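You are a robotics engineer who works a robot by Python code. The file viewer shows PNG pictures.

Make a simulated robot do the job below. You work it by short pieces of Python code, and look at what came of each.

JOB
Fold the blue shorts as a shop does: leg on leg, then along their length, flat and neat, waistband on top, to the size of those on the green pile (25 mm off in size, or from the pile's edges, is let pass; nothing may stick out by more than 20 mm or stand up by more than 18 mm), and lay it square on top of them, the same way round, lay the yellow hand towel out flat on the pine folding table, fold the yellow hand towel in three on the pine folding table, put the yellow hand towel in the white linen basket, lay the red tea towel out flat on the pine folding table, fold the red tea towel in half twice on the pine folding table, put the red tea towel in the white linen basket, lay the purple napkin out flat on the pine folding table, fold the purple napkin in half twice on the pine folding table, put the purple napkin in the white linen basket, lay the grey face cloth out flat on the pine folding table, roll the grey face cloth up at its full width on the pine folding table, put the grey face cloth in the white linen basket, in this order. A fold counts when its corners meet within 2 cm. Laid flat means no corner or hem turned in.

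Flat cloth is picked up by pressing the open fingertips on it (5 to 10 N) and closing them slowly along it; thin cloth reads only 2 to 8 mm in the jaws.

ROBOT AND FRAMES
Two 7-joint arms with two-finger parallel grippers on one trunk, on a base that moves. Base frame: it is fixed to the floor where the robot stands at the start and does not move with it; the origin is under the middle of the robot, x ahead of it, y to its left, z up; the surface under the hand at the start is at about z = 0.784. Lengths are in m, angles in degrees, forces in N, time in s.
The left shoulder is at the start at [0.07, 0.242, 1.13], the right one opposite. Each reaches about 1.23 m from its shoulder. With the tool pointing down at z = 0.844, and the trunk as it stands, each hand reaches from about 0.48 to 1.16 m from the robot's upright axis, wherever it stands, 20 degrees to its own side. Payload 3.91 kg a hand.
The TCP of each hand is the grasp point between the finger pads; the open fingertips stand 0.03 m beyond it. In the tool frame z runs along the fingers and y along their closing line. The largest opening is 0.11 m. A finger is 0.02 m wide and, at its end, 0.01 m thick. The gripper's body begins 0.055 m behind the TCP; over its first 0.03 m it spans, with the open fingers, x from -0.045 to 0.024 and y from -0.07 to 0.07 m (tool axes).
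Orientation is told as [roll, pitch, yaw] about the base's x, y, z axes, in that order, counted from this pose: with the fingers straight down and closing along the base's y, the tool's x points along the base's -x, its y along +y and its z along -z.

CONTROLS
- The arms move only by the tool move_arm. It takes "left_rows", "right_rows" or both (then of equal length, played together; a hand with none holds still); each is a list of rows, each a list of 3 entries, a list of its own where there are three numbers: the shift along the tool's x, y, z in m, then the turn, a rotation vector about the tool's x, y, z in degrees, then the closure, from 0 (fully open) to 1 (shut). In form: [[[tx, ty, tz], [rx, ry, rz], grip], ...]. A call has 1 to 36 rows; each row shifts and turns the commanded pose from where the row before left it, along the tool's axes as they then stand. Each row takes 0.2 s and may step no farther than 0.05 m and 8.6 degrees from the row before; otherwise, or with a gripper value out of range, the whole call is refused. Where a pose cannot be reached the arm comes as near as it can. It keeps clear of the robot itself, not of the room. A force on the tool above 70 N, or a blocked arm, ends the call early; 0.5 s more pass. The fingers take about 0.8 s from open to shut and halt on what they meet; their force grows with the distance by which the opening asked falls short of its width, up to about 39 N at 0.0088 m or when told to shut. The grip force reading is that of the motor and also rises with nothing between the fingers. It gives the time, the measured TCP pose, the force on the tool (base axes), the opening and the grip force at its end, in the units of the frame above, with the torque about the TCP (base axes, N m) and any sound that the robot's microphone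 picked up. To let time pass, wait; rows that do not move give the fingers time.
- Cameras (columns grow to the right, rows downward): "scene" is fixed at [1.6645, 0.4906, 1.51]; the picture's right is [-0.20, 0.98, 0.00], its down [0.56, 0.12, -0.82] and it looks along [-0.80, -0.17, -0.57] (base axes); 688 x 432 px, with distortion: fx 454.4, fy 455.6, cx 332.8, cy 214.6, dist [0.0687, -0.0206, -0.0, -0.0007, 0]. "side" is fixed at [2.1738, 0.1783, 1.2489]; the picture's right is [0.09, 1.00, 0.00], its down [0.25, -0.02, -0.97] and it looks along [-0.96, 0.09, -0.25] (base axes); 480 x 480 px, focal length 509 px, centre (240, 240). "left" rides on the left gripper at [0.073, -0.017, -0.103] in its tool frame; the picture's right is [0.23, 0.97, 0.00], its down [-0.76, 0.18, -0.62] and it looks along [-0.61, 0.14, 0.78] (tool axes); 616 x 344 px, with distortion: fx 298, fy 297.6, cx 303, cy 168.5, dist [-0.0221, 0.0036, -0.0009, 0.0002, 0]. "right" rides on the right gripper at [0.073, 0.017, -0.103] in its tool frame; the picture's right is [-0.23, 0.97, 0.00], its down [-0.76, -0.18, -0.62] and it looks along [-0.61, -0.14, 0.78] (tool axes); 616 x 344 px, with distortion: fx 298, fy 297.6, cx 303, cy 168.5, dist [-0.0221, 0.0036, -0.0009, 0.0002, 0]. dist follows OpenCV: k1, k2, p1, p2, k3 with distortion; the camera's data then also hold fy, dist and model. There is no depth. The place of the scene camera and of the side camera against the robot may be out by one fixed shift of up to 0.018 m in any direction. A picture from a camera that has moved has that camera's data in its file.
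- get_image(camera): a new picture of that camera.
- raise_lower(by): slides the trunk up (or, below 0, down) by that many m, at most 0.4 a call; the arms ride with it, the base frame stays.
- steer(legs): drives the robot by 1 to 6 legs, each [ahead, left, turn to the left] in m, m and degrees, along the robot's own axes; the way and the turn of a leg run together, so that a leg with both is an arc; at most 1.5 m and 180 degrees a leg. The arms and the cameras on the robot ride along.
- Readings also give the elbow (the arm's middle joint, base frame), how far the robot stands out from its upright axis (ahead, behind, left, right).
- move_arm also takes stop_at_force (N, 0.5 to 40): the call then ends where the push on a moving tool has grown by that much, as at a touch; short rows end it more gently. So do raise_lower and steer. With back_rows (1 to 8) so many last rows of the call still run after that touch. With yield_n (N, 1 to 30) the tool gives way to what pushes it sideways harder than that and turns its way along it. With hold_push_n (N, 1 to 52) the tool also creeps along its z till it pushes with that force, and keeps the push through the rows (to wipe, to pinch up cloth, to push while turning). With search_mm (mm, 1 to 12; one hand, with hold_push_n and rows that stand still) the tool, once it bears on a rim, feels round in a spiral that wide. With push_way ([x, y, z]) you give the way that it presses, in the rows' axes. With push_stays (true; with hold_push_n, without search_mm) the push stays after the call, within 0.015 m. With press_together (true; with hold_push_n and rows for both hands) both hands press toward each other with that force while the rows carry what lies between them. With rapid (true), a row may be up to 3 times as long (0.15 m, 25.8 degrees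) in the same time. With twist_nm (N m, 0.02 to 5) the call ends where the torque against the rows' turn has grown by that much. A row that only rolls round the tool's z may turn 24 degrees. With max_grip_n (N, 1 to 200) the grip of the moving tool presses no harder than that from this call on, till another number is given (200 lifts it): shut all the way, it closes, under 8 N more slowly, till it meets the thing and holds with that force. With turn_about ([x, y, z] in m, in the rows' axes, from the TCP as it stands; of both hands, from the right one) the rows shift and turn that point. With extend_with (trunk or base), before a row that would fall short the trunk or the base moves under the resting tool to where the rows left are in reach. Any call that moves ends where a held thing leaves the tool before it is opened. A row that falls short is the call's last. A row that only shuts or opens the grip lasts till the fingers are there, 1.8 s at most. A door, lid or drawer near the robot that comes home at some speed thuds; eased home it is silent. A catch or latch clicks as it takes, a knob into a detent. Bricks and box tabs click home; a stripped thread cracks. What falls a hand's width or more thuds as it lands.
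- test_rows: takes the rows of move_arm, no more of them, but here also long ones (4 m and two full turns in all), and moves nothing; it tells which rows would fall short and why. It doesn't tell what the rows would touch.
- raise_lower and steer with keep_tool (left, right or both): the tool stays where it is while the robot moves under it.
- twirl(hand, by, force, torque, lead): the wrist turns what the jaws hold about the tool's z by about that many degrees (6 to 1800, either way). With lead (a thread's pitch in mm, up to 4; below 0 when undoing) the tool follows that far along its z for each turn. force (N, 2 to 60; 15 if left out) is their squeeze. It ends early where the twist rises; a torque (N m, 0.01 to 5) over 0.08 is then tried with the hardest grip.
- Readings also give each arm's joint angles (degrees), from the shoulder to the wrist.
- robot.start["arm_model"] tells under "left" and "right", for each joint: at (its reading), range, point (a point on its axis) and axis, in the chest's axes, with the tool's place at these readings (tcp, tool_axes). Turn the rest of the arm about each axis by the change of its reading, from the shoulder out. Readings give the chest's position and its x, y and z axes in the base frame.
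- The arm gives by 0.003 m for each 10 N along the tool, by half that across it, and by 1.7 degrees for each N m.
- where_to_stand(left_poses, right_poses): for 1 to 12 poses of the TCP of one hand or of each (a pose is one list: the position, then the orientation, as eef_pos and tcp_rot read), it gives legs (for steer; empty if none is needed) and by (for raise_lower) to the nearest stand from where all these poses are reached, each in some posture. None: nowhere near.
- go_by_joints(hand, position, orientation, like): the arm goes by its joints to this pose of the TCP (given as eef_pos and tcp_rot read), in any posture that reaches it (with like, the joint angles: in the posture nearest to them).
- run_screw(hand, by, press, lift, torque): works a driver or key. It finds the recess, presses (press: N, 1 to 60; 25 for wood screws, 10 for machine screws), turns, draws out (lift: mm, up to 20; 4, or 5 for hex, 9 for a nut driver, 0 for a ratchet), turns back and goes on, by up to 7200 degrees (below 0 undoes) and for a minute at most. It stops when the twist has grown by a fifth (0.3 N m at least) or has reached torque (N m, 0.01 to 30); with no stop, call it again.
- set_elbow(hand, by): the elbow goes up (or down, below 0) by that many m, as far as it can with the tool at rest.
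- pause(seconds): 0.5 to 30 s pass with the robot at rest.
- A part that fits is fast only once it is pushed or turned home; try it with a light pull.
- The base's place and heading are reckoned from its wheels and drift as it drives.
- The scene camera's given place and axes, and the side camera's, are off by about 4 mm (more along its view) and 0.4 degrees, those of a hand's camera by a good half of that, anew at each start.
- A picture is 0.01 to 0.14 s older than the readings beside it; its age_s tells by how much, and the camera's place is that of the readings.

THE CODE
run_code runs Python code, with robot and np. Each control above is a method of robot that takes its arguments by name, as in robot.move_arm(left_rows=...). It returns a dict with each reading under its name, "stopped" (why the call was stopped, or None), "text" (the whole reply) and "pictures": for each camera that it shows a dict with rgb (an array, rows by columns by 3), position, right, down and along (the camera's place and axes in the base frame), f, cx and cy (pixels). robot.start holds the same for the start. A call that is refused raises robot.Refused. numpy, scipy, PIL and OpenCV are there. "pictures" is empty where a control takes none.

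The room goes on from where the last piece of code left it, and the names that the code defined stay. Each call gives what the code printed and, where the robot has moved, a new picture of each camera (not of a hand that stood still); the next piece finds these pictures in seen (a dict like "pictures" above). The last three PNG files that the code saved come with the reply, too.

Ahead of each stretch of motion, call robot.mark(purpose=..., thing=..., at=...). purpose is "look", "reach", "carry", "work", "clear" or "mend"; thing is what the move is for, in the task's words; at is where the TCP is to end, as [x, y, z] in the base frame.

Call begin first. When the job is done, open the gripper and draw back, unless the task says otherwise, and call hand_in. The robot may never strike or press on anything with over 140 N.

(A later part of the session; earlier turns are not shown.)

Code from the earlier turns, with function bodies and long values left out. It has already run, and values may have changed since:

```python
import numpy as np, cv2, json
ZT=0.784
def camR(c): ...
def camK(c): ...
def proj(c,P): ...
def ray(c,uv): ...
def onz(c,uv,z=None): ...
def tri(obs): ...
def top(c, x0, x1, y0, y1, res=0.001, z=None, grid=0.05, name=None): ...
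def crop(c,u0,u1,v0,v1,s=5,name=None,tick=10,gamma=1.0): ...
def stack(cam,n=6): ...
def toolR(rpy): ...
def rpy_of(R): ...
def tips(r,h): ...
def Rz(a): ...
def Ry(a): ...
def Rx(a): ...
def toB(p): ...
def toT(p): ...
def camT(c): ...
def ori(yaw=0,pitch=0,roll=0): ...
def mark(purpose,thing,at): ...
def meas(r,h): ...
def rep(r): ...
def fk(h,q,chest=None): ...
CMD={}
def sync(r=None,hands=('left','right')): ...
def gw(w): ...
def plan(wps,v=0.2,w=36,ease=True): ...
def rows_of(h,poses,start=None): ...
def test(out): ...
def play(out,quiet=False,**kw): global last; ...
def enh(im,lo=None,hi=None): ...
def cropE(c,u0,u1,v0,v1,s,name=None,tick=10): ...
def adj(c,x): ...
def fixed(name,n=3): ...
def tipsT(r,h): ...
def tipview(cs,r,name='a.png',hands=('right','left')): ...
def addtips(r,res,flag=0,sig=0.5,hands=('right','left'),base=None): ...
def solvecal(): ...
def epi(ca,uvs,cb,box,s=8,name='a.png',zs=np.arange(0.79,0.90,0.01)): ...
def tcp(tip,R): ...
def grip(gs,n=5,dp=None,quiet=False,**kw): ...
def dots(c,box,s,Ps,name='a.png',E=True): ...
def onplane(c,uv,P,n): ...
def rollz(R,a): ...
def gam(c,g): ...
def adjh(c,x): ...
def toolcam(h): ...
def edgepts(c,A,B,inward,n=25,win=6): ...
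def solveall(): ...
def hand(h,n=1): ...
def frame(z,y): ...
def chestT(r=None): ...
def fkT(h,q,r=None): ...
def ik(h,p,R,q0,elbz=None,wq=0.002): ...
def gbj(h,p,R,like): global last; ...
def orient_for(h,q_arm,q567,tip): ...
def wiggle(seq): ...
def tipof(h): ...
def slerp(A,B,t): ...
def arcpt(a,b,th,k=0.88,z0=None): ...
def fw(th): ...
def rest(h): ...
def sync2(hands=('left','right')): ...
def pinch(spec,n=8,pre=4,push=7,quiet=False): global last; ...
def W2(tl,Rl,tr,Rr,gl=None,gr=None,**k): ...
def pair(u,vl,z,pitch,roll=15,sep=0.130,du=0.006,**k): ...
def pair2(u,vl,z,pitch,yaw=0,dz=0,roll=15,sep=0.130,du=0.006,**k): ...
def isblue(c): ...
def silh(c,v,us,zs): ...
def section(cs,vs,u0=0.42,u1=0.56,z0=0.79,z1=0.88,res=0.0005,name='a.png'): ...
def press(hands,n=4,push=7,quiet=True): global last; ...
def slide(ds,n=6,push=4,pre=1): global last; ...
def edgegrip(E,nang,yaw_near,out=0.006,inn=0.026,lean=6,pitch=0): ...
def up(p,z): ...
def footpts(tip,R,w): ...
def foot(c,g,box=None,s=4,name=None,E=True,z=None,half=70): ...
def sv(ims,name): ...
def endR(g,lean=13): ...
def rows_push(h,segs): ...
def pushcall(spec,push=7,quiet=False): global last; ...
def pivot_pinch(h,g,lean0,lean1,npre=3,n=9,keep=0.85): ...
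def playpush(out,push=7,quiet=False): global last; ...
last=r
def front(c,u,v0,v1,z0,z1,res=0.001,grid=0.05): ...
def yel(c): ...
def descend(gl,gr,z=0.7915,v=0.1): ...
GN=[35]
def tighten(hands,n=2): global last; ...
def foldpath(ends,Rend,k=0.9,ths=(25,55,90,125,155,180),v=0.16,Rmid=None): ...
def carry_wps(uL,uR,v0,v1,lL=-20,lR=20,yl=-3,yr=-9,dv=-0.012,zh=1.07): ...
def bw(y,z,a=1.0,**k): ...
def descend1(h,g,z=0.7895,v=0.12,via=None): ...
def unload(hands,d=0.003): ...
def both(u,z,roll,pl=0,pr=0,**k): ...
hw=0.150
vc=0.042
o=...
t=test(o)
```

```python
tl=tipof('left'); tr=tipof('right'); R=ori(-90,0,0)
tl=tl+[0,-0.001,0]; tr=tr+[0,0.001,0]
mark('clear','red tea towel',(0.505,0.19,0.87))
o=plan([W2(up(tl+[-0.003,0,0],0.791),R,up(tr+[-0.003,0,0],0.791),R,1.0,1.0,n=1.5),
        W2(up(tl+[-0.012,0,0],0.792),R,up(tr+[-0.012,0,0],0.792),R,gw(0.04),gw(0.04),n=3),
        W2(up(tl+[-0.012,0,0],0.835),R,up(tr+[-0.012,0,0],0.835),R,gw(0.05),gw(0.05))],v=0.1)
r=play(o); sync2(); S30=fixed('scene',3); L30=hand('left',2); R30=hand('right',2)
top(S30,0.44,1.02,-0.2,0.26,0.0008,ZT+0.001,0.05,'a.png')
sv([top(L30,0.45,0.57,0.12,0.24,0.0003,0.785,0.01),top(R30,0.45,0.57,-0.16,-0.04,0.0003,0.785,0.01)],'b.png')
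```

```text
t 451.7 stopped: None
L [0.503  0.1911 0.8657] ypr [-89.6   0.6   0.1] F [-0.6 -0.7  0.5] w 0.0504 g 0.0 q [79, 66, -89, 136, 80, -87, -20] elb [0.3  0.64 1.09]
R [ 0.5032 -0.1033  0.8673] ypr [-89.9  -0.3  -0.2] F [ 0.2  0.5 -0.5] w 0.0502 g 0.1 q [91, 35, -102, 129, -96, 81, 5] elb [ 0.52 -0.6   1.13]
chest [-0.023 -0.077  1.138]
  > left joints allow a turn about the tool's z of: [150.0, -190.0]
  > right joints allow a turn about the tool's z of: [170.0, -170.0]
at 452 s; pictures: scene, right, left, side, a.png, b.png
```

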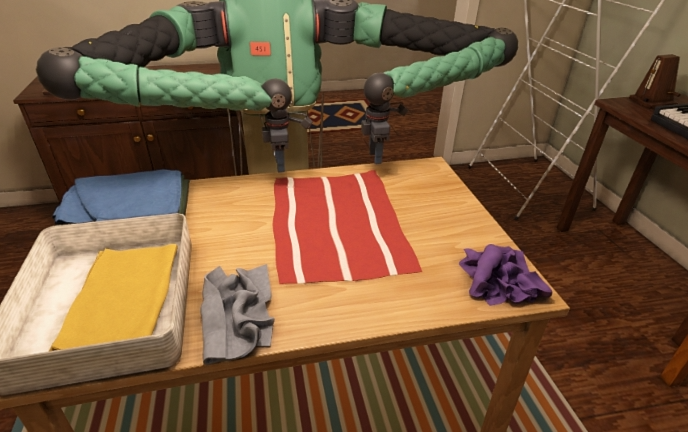

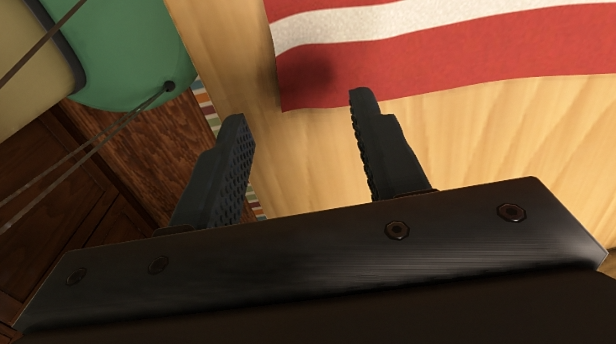

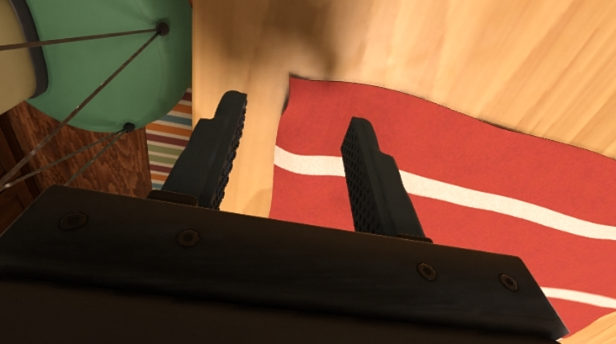

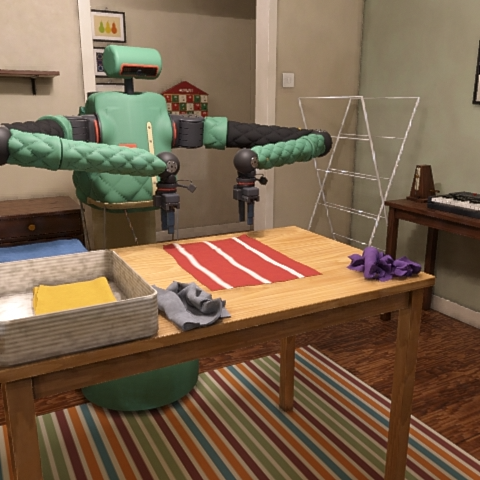

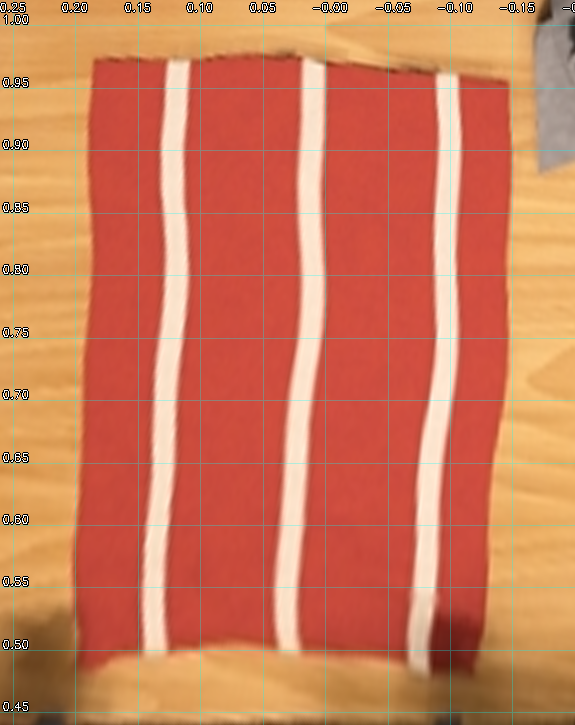

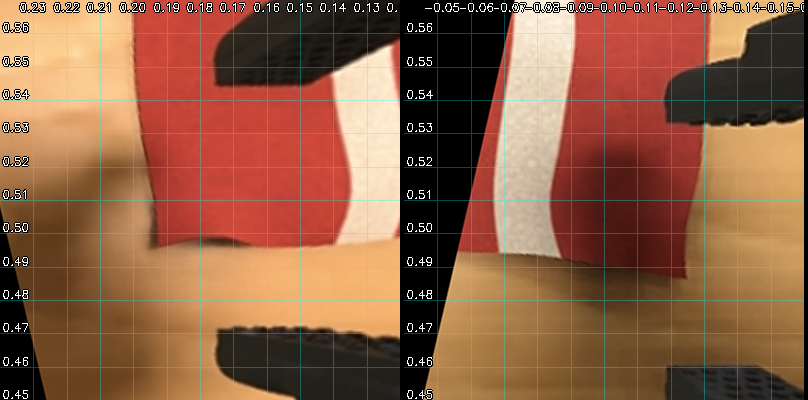

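```python
gl=edgegrip((0.4965,0.177),180,-90,out=0.003,inn=0.030,lean=0.5); gr=edgegrip((0.4895,-0.107),174,-90,out=0.003,inn=0.030,lean=0.5)
mark('reach','red tea towel',up(gl['tip'],0.815))
r=play(descend(gl,gr,0.7885),quiet=True)
r=playpush({'left':pivot_pinch('left',gl,0.5,0.5,4,7,keep=0.6),'right':pivot_pinch('right',gr,0.5,0.5,4,7,keep=0.6)},7); unload(['left','right'])
L22=hand('left',2); R22=hand('right',2)
sv([crop(L22,215,395,30,200,3,gamma=0.6),crop(R22,215,395,30,200,3,gamma=0.6)],'a.png')
```

```text
! off left [ 0.0021  0.0022 -0.0022] 0.5
t 455.9 stopped: None
L [0.5204 0.1781 0.8144] ypr [-90.2  -0.1   0.5] F [-2.5  0.1  6.7] w 0.0067 g 5.0 q [75, 63, -90, 132, 76, -84, -20] elb [0.32 0.63 1.06]
R [ 0.5127 -0.108   0.815 ] ypr [-96.    0.    0.6] F [-2.1  1.3  6.8] w 0.0023 g 38.6 q [87, 35, -104, 128, -102, 80, 10] elb [ 0.52 -0.6   1.1 ]
chest [-0.023 -0.077  1.133]
  > left joints allow a turn about the tool's z of: [150.0, -190.0]
  > right joints allow a turn about the tool's z of: [160.0, -180.0]
left tip [0.5206 0.178  0.7844]
right tip [ 0.513 -0.108  0.785]
at 456 s; pictures: scene, right, left, side, a.png
```

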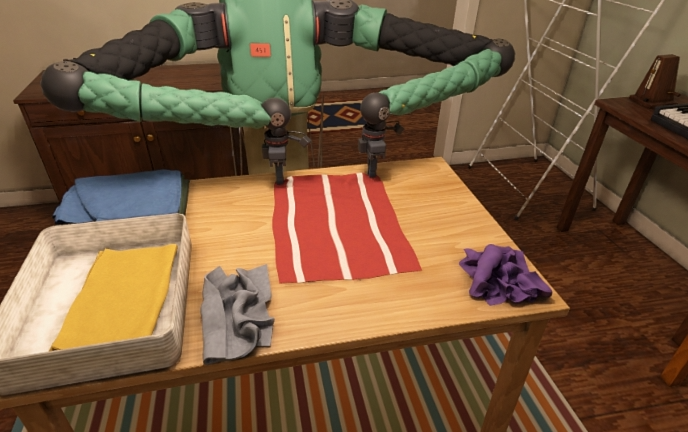

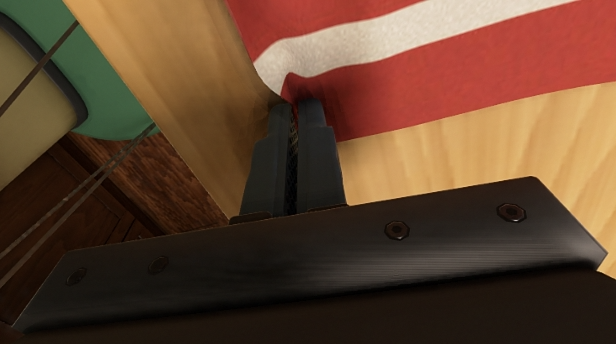

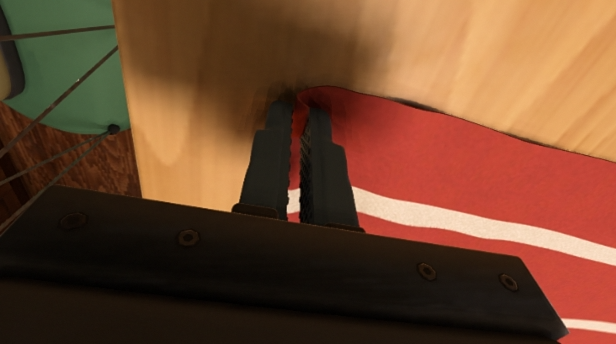

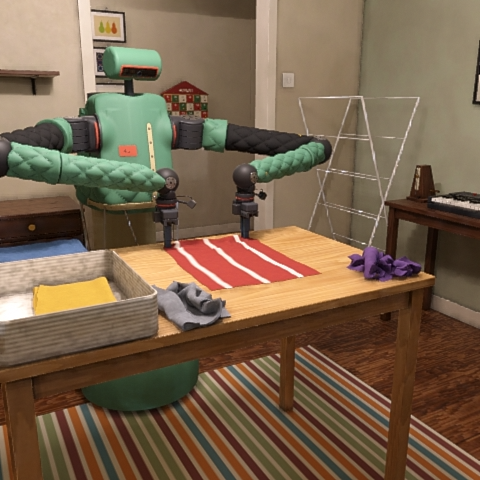

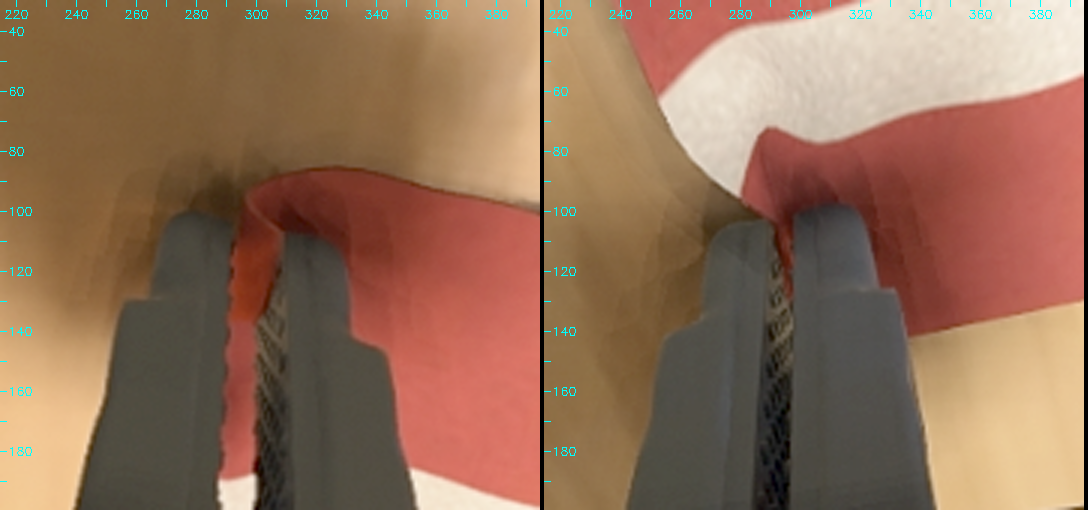

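```python
def tighten(hands,n=3,lift=0.0007):
    global last
    GN[0]=37 if GN[0]==35 else 35
    r=robot.move_arm(**{h+'_rows':[[[0,0,-lift],[0,0,0],1.0]]*n for h in hands},max_grip_n=GN[0]); last=r
    print([(h,r[h+'_grip_width'],r[h+'_grasp_force']) for h in hands])
    for h in hands: CMD[h][2]=1.0; CMD[h][0]=CMD[h][0]-CMD[h][1][:,2]*lift*n
    return r
r=tighten(['left'],3)
L22=hand('left',2); S31=fixed('scene',3); sv([crop(L22,215,395,30,200,3,gamma=0.6),top(S31,0.9,1.02,-0.2,0.26,0.0008,ZT+0.001,0.02)],'a.png')
```

```text
[('left', 0.0022, 38.9)]
at 457 s; pictures: scene, left, side, a.png
```

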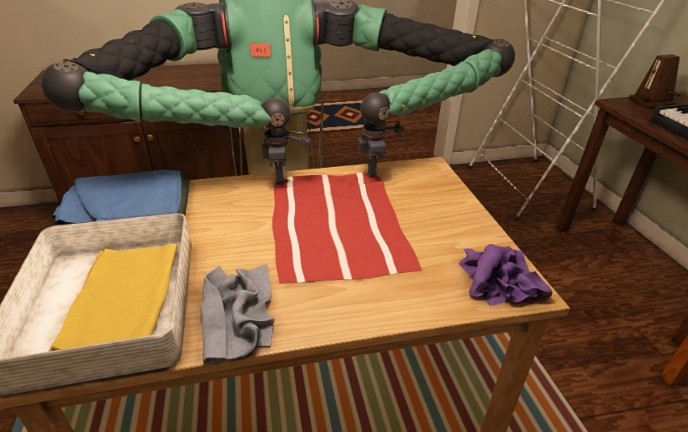

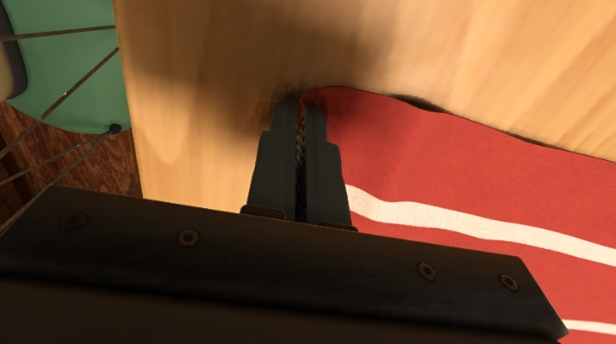

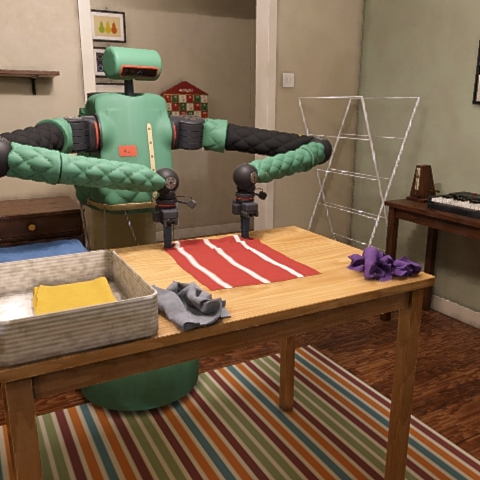

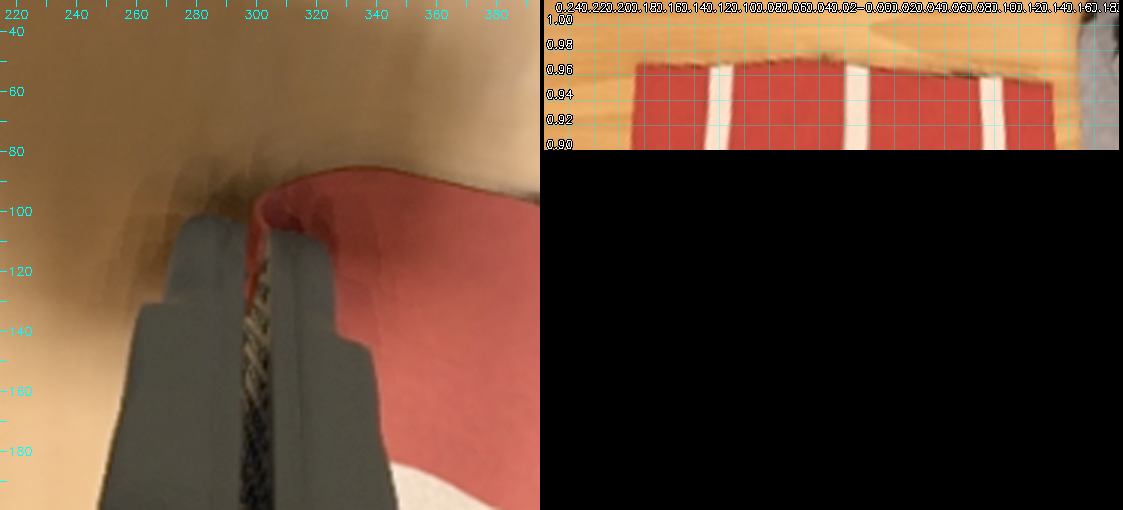

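```python
mark('work','red tea towel',(0.95,0.167,0.823))
Re=ori(-93,0,-24)
o=foldpath({'left':(0.940,0.167,0.796),'right':(0.925,-0.125,0.796)},{'left':Re,'right':Re},k=0.85,v=0.18)
t=test(o); print(t)
if 'every row' in t:
    r=play(o); sync2(); S31=fixed('scene',2); L31=hand('left',2); R31=hand('right',2)
    top(S31,0.66,1.02,-0.2,0.26,0.0008,ZT+0.002,0.05,'a.png'); print(tipof('left'),tipof('right'))
```

```text
every row is in reach
t 461.2 stopped: None
L [0.9529 0.1673 0.8245] ypr [-92.6   0.  -24.3] F [ 0.9 -0.7  0.3] w 0.0022 g 39.0 q [81, 22, -88, 45, 94, -106, -68] elb [0.57 0.33 1.06]
R [ 0.9377 -0.124   0.8227] ypr [-93.    0.1 -23.8] F [-0.1  1.6  0.5] w 0.0023 g 38.9 q [84, 10, -96, 44, -75, 100, -52] elb [ 0.59 -0.38  1.07]
chest [-0.019 -0.078  1.136]
  > left joints allow a turn about the tool's z of: [100.0, -240.0]
  > right joints allow a turn about the tool's z of: [230.0, -120.0]
[0.93954825 0.1668686  0.79765615] [ 0.92604664 -0.12517209  0.79635013]
at 461 s; pictures: scene, right, left, side, a.png
```

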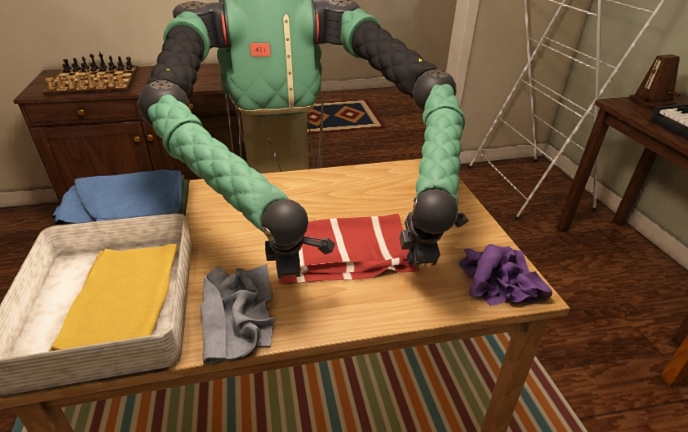

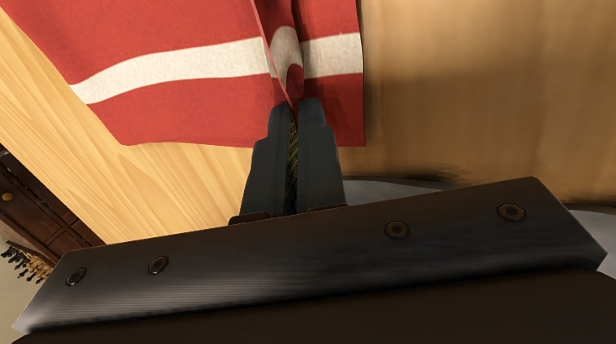

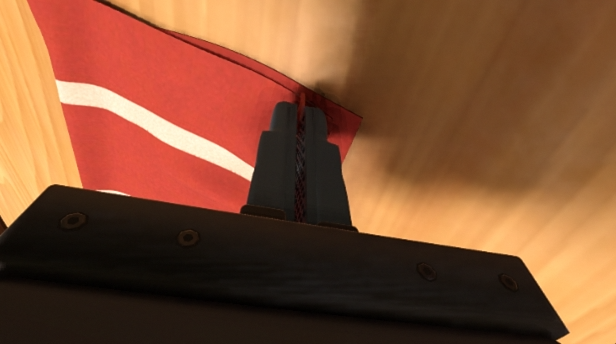

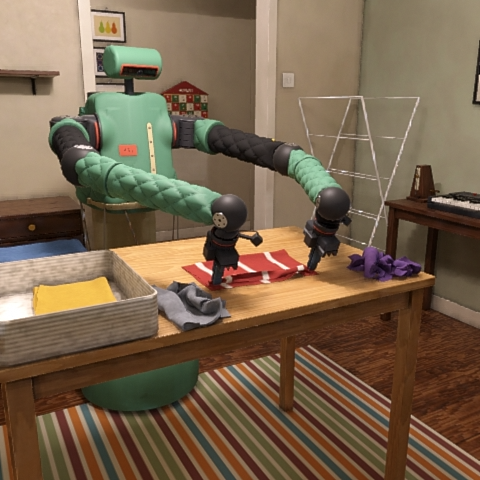

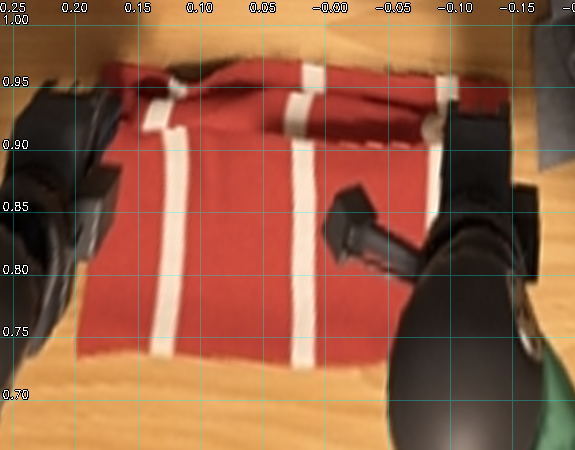

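```python
tl=tipof('left'); tr=tipof('right')
mark('clear','red tea towel',(0.95,0.167,0.85))
d=np.array([0.002,0,0.004]); d2=np.array([0.008,0,0.022]); Ra=ori(-93,0,-20); Rb=ori(-93,0,-10)
o=plan([W2(tl+d,Ra,tr+d,Ra,gw(0.036),gw(0.036),n=3),W2(tl+d2,Rb,tr+d2,Rb,gw(0.06),gw(0.06),n=2)],v=0.12)
r=play(o); sync2(); S31=fixed('scene',2); L31=hand('left',2); R31=hand('right',2)
top(S31,0.66,1.02,-0.2,0.26,0.0008,ZT+0.002,0.05,'a.png');
```

```text
t 463.0 stopped: None
L [0.9537 0.1676 0.8469] ypr [-93.3   0.3 -10.3] F [-0.4  0.1 -0.5] w 0.0604 g 0.1 q [83, 28, -88, 59, 90, -95, -62] elb [0.54 0.39 1.07]
R [ 0.9383 -0.1241  0.8491] ypr [-92.9  -0.1 -10.2] F [0.2 0.1 1.2] w 0.0599 g 0.1 q [87, 16, -97, 58, -81, 90, -45] elb [ 0.58 -0.43  1.1 ]
chest [-0.018 -0.077  1.134]
  > left joints allow a turn about the tool's z of: [110.0, -230.0]
  > right joints allow a turn about the tool's z of: [220.0, -120.0]
  ! off left [ 0.0009  0.001  -0.0023] 0.5
at 463 s; pictures: scene, right, left, side, a.png
```

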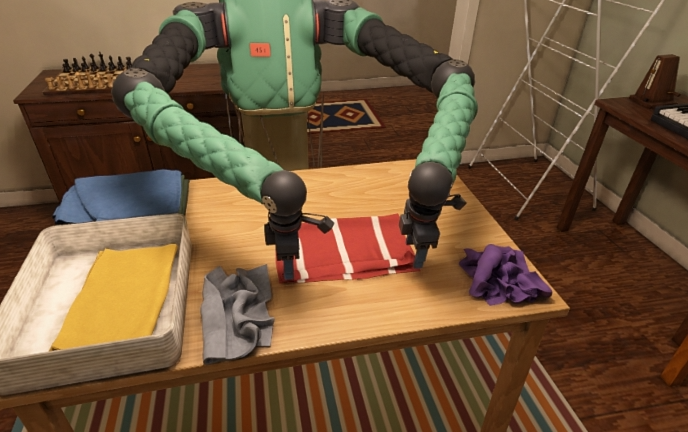

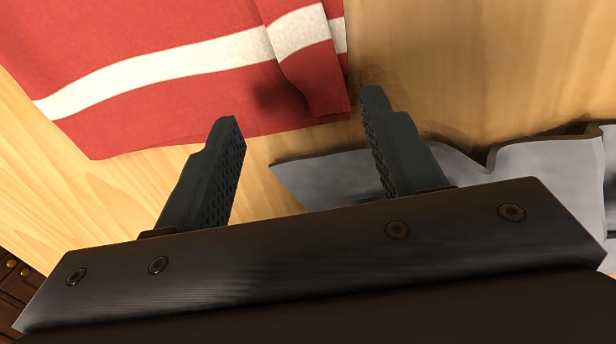

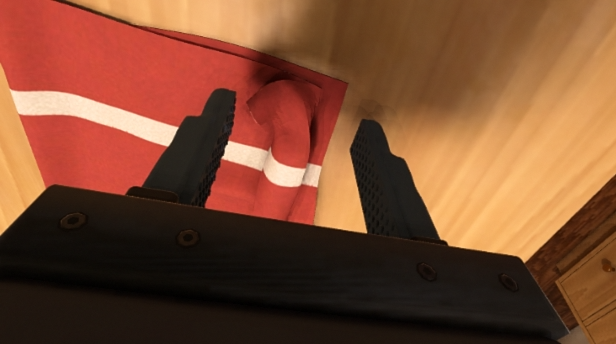

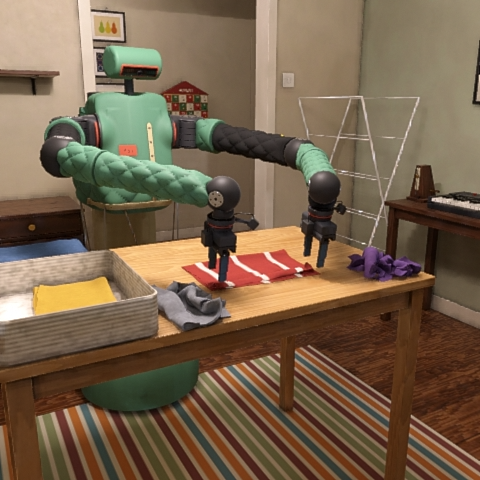

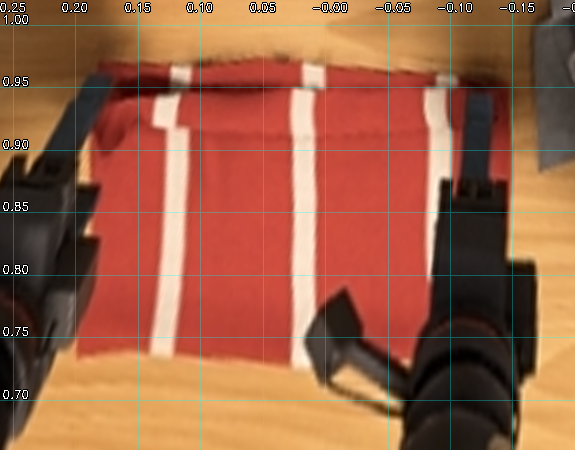

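```python
def fingtip(pad,R,w,sgn):
    """tip centre such that the pad corner of the finger on side sgn*R_y sits at pad"""
    return np.array(pad,float)-sgn*R[:,1]*w/2
Rs=ori(-93,0,12); w=0.05; sgn=-np.sign(Rs[0,1])   # near finger
print(Rs[:,1],sgn)
def nf(ul,ur,z,vl=0.151,vr=-0.111,**k): return W2(fingtip((ul,vl,z),Rs,w,sgn),Rs,fingtip((ur,vr,z),Rs,w,sgn),Rs,gw(w),gw(w),**k)
mark('mend','red tea towel',(0.99,0.151,0.825))
r=play(plan([nf(0.897,0.892,0.812),nf(0.895,0.89,0.792,v=0.05)],v=0.1),quiet=True); sync2()
print(tipof('left')+sgn*Rs[:,1]*w/2,tipof('right')+sgn*Rs[:,1]*w/2)
r=play(plan([nf(0.905,0.90,0.7915),nf(0.972,0.966,0.7915),nf(0.985,0.979,0.805),nf(0.975,0.969,0.835)],v=0.07)); sync2()
S31=fixed('scene',2); L31=hand('left',2); R31=hand('right',2)
top(S31,0.66,1.02,-0.2,0.26,0.0008,ZT+0.002,0.05,'a.png');
```

```text
[ 0.97680708 -0.05119229  0.20791169] -1.0
  ! off left [ 0.003   0.0007 -0.0007] 0.4
  ! off right [-0.0018 -0.0021  0.0012] 0.1
[0.89640788 0.15137311 0.79252334] [ 0.8882329  -0.11293261  0.79219292]
t 468.3 stopped: None
L [0.9937 0.1507 0.8677] ypr [-93.3  -0.1  12.1] F [-0.2 -0.6 -1.5] w 0.0505 g 0.0 q [83, 32, -86, 68, 77, -78, -56] elb [0.53 0.41 1.07]
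R [ 0.9874 -0.1106  0.8698] ypr [-92.9   0.1  12. ] F [-0.4  0.1  0.2] w 0.0504 g 0.0 q [90, 17, -99, 64, -96, 74, -39] elb [ 0.58 -0.44  1.12]
chest [-0.018 -0.077  1.128]
  > left joints allow a turn about the tool's z of: [110.0, -230.0]
  > right joints allow a turn about the tool's z of: [210.0, -130.0]
at 468 s; pictures: scene, right, left, side, a.png
```

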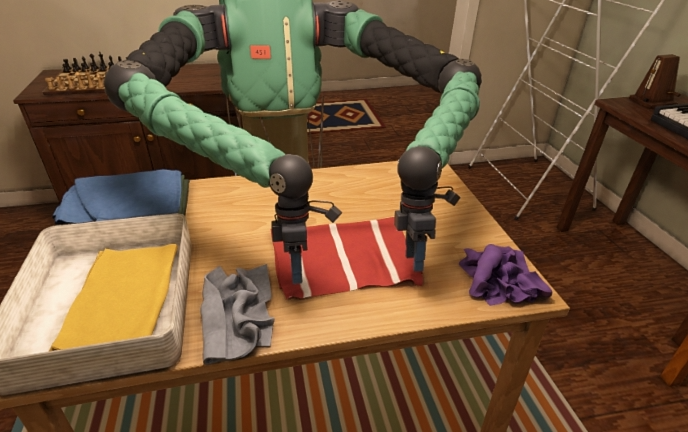

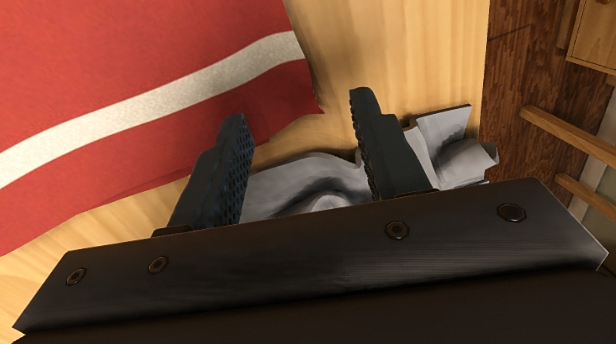

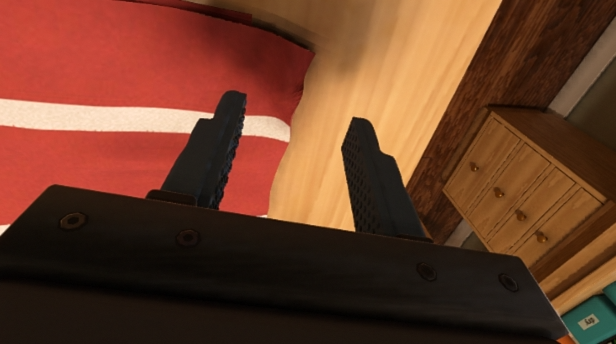

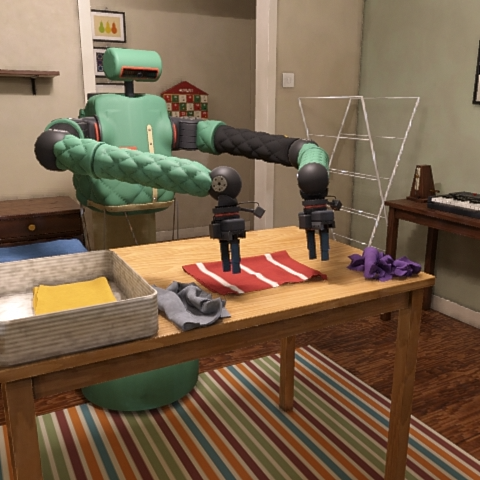

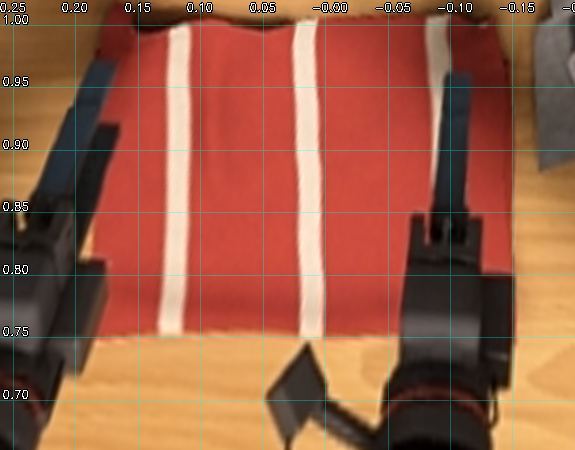

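```python
L31=hand('left',4); R31=hand('right',4)
def gm(c,g=0.6):
    d=dict(c); d['rgb']=(255*(c['rgb']/255.)**g).astype(np.uint8); return d
sv([top(gm(L31),0.90,1.05,0.09,0.22,0.00025,0.786,0.01),top(gm(R31),0.90,1.05,-0.19,-0.06,0.00025,0.786,0.01)],'a.png')
```

```text
at 468 s; pictures: a.png
```

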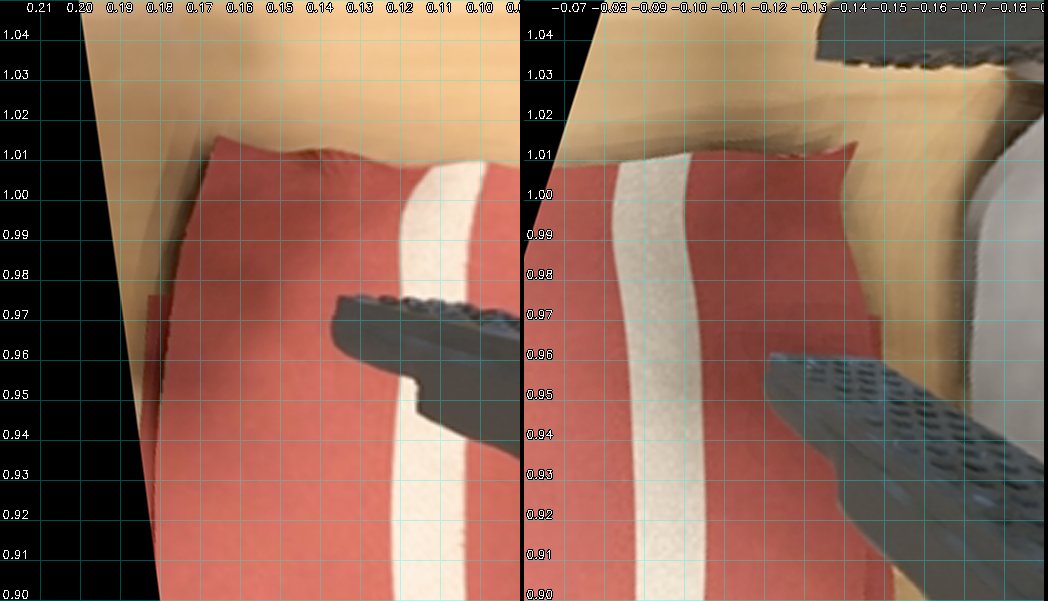

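```python
gl=edgegrip((1.013,0.153),0,-90,out=0.005,inn=0.025,lean=0.5); gr=edgegrip((1.011,-0.123),-2,-90,out=0.005,inn=0.026,lean=0.5)
mark('mend','red tea towel',up(gl['tip'],0.815))
r=play(descend(gl,gr,0.7885),quiet=True)
r=playpush({'left':pivot_pinch('left',gl,0.5,0.5,4,6,keep=0.6),'right':pivot_pinch('right',gr,0.5,0.5,4,6,keep=0.6)},7); unload(['left','right'])
weak=[h for h in('left','right') if r[h+'_grasp_force']<25]
if weak: tighten(weak)
L22=hand('left',2); R22=hand('right',2)
sv([crop(L22,195,395,30,200,3,gamma=0.6),crop(R22,195,395,30,200,3,gamma=0.6)],'a.png')
```

```text
! off left [0.0039 0.0012 0.0004] 0.3
t 472.6 stopped: None
L [0.9985 0.1557 0.8161] ypr [-89.8   0.1  -0.3] F [ 1.5 -0.8  5.9] w 0.0019 g 34.1 q [81, 26, -86, 55, 83, -86, -60] elb [0.55 0.37 1.05]
R [ 0.9921 -0.1237  0.8154] ypr [-92.1   0.   -0.6] F [1.7 1.5 8.7] w 0.002 g 39.0 q [85, 12, -97, 50, -88, 82, -50] elb [ 0.59 -0.4   1.08]
chest [-0.019 -0.078  1.13 ]
  > left joints allow a turn about the tool's z of: [110.0, -230.0]
  > right joints allow a turn about the tool's z of: [220.0, -120.0]
left tip [0.9984 0.1558 0.7861]
right tip [ 0.9918 -0.1237  0.7854]
at 473 s; pictures: scene, right, left, side, a.png
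```

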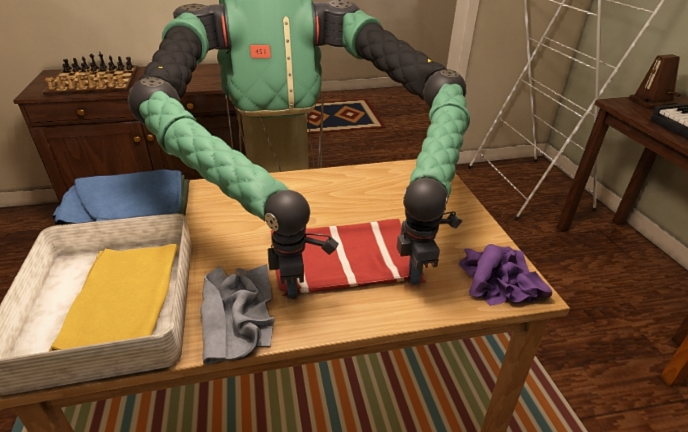

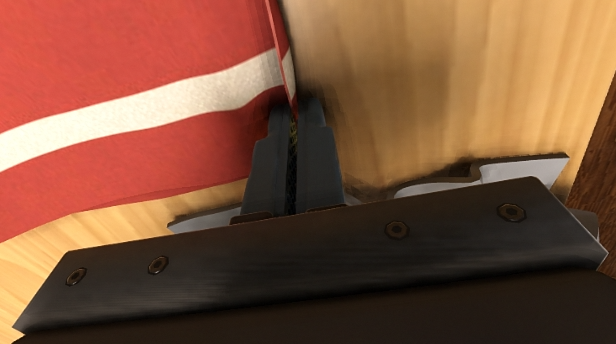

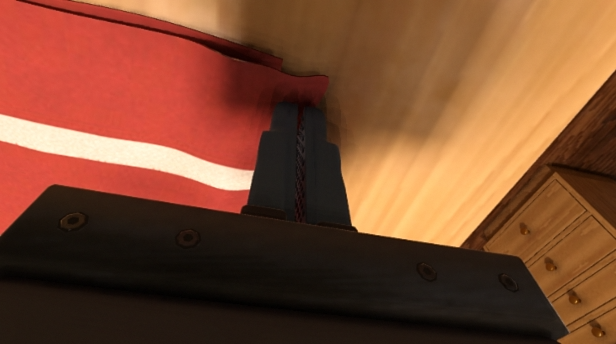

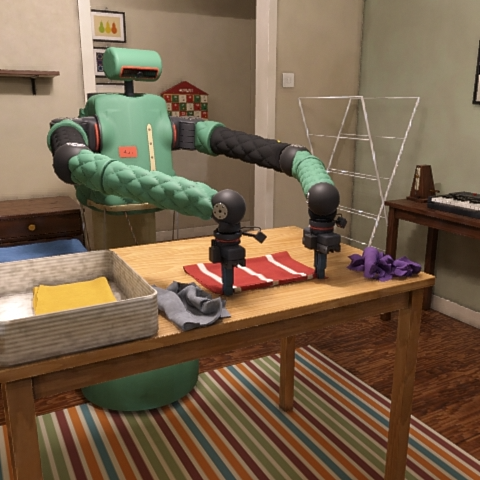

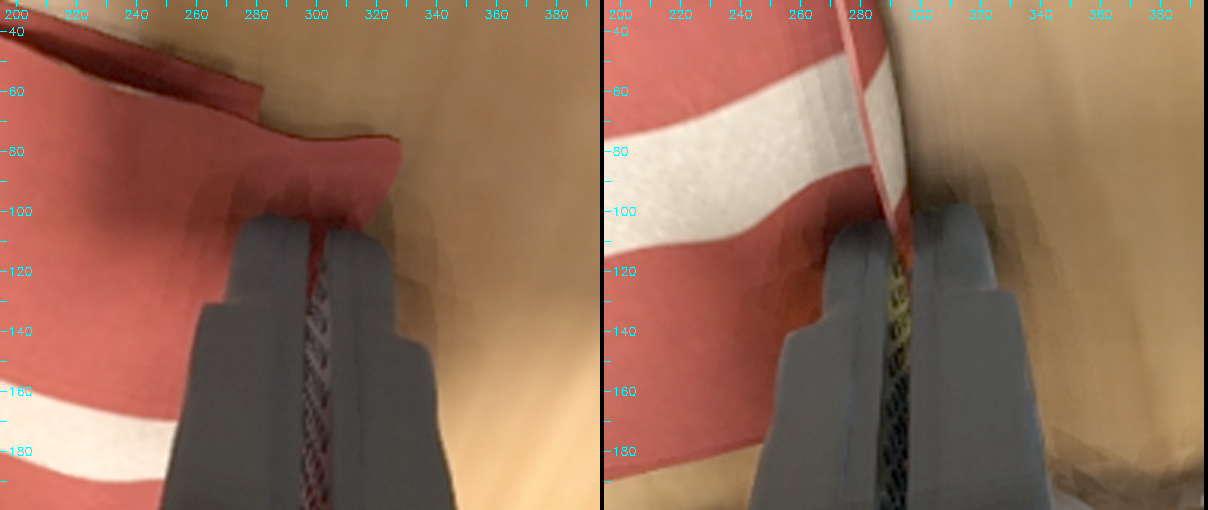

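```python
R=ori(-91,0,0)
r=play(plan([W2((0.99,0.157,0.82),R,(0.984,-0.125,0.82),R,1.0,1.0),W2((0.965,0.159,0.865),R,(0.96,-0.126,0.865),R)],v=0.13)); sync2()
L22=hand('left',2); R22=hand('right',2); S22=fixed('scene',2)
sv([crop(L22,195,395,30,200,3,gamma=0.6),crop(S22,260,440,200,310,4)],'a.png')
```

```text
t 474.1 stopped: None
L [0.9647 0.1575 0.8953] ypr [-91.   -0.1  -0.1] F [-0.3 -2.9  0.1] w 0.0019 g 34.0 q [84, 31, -85, 66, 85, -90, -57] elb [0.53 0.41 1.09]
R [ 0.959  -0.1249  0.8943] ypr [-90.8  -0.1   0. ] F [-0.6  2.1 -0.1] w 0.002 g 39.2 q [90, 17, -96, 62, -87, 85, -45] elb [ 0.58 -0.45  1.13]
chest [-0.018 -0.077  1.129]
  > left joints allow a turn about the tool's z of: [110.0, -230.0]
  > right joints allow a turn about the tool's z of: [210.0, -120.0]
at 474 s; pictures: scene, right, left, side, a.png
```

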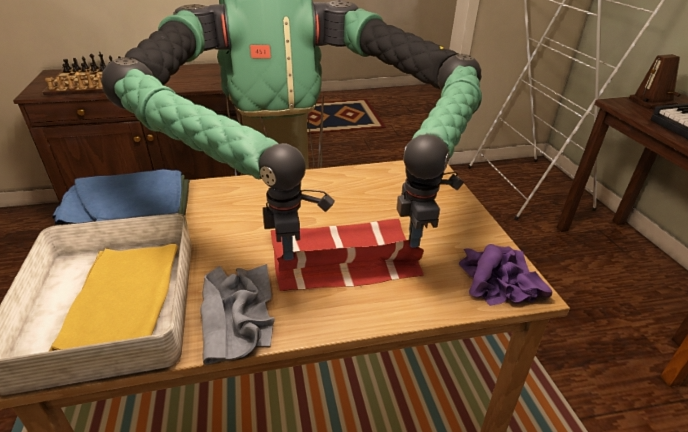

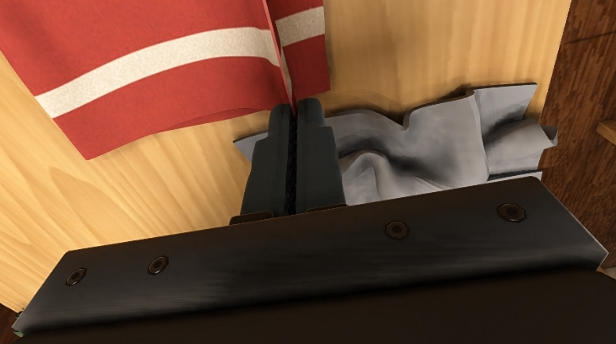

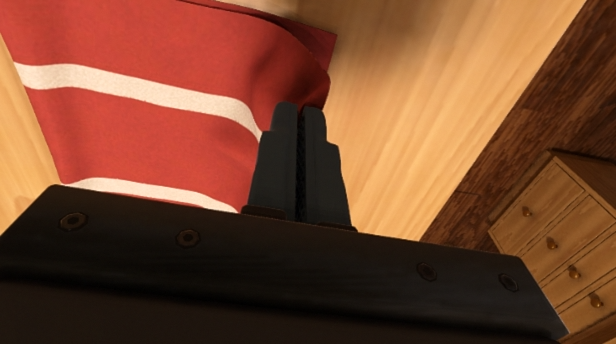

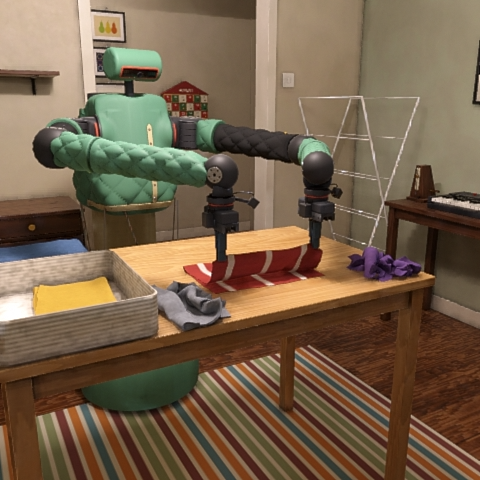

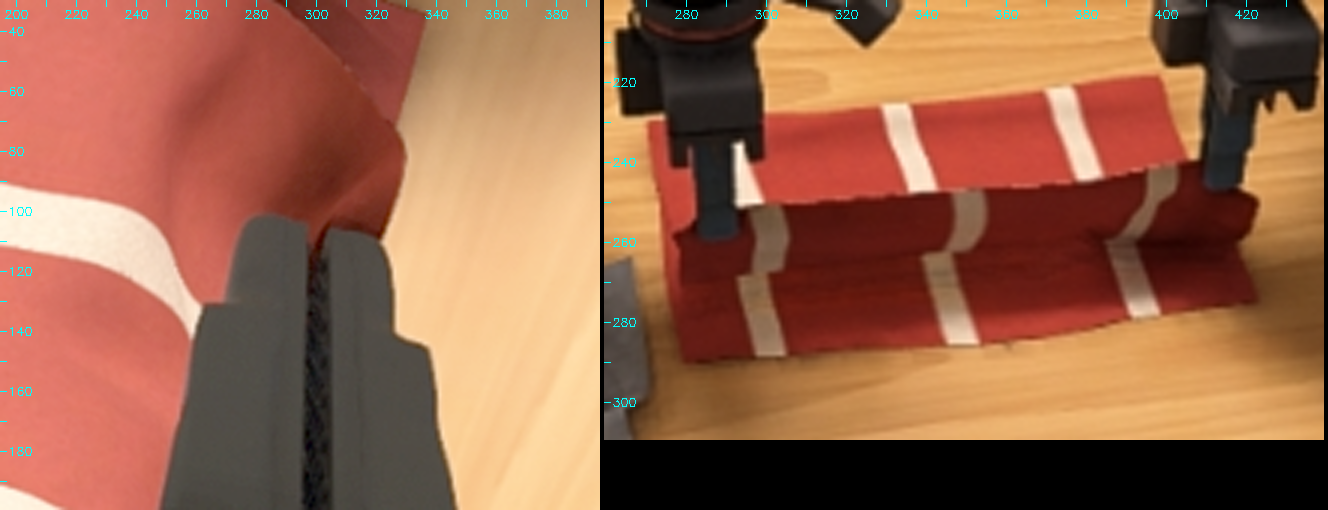

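```python
FL=onz(S22,[(422.5,275)],0.785); FR=onz(S22,[(279.5,290)],0.785); print(FL,FR,onz(L22,[(336,34)],0.785),onz(R22,[(331,91)],0.785))
```

```text
[0.98547111 0.18256624 0.785     ] [ 0.97594818 -0.14711309  0.785     ] [0.9830881  0.18313248 0.785     ] [ 0.97823352 -0.15106274  0.785     ]
at 474 s; pictures: none, as the robot has not moved
```

```python
def bb(u,z,roll,du=-0.009,**k): return W2((u,0.158,z),ori(-92,0,roll),(u+du,-0.1225,z),ori(-92,0,roll),**k)
mark('work','red tea towel',(0.98,0.158,0.823))
o=plan([bb(0.87,0.95,0),bb(0.745,0.98,0)],v=0.18); r=play(o,quiet=True)
o=plan([bb(0.82,0.965,-8),bb(0.90,0.915,-16),bb(0.952,0.85,-22),bb(0.969,0.795,-24,v=0.1)],v=0.17); r=play(o); sync2()
S31=fixed('scene',2); L31=hand('left',2); R31=hand('right',2); print(tipof('left'),tipof('right'))
top(S31,0.66,1.04,-0.2,0.26,0.0008,ZT+0.002,0.05,'a.png');
```

```text
! off right [ 0.0012 -0.0004 -0.0024] 0.2
t 479.6 stopped: None
L [0.9824 0.1598 0.8235] ypr [-91.8   0.3 -23.5] F [ 0.1 -2.5 -0.3] w 0.0019 g 34.4 q [82, 16, -87, 35, 92, -106, -72] elb [0.58 0.28 1.05]
R [ 0.9723 -0.1218  0.8215] ypr [-92.2   0.  -24. ] F [-0.1  2.2  0.2] w 0.002 g 38.8 q [84, 3, -96, 29, -76, 102, -61] elb [ 0.59 -0.31  1.07]
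chest [-0.018 -0.077  1.131]
  > left joints allow a turn about the tool's z of: [100.0, -240.0]
  > right joints allow a turn about the tool's z of: [230.0, -110.0]
  ! off left [0.0012 0.0022 0.0011] 0.6
[0.9678842  0.15850846 0.79585022] [ 0.95997109 -0.12136635  0.79444206]
at 480 s; pictures: scene, right, left, side, a.png
```

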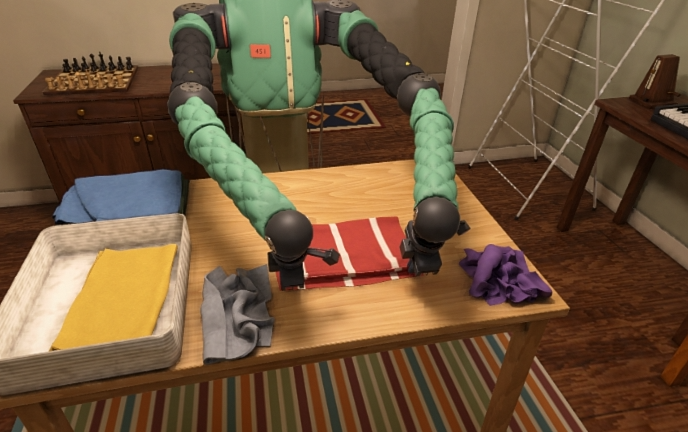

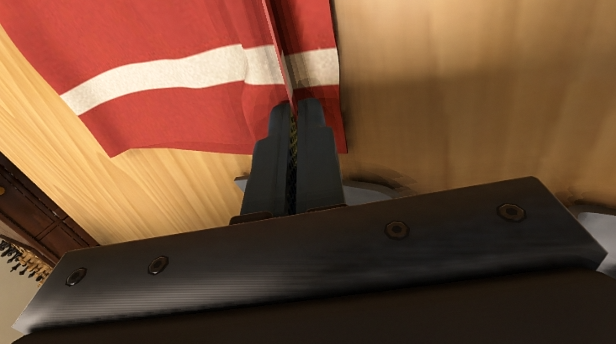

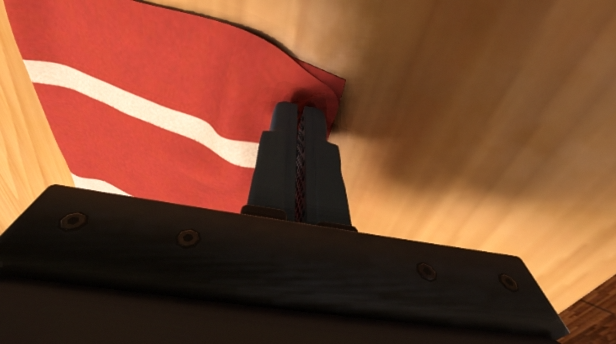

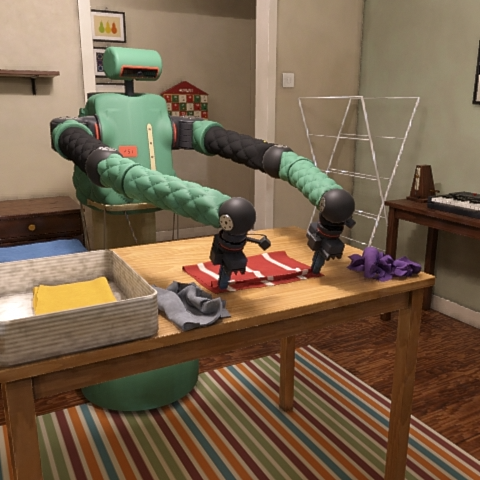

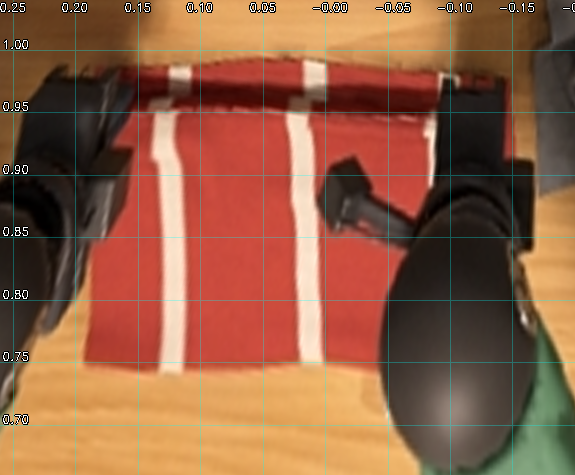

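```python
tl=tipof('left'); tr=tipof('right')
mark('clear','red tea towel',(0.98,0.158,0.87))
d=np.array([0.016,0,0.005]); d2=np.array([0.026,0,0.016]); d3=np.array([0.015,0,0.05]); Ra=ori(-92,0,-14); Rb=ori(-92,0,-6)
o=plan([W2(tl+d,Ra,tr+d,Ra,gw(0.036),gw(0.036),n=3),W2(tl+d2,Rb,tr+d2,Rb,gw(0.05),gw(0.05),n=1.5),W2(tl+d3,Rb,tr+d3,Rb,gw(0.05),gw(0.05),n=1.5)],v=0.12)
r=play(o); sync2(); S31=fixed('scene',2); L31=hand('left',3); R31=hand('right',3)
top(S31,0.66,1.04,-0.2,0.26,0.0008,ZT+0.002,0.05,'a.png')
sv([top(gm(L31),0.90,1.03,0.09,0.22,0.00025,0.786,0.01),top(gm(R31),0.90,1.03,-0.19,-0.06,0.00025,0.786,0.01)],'b.png')
```

```text
t 482.2 stopped: None
L [0.9872 0.1582 0.8747] ypr [-92.2   0.   -6.2] F [-0.8 -0.7  0.5] w 0.0501 g 0.0 q [84, 26, -87, 54, 89, -93, -64] elb [0.56 0.37 1.09]
R [ 0.9767 -0.1232  0.8748] ypr [-91.5   0.1  -6.2] F [-0.6 -0.3 -0.1] w 0.0507 g 0.0 q [89, 13, -98, 52, -82, 88, -50] elb [ 0.59 -0.4   1.12]
chest [-0.018 -0.076  1.134]
  > left joints allow a turn about the tool's z of: [100.0, -230.0]
  > right joints allow a turn about the tool's z of: [220.0, -120.0]
at 482 s; pictures: scene, right, left, side, a.png, b.png
```

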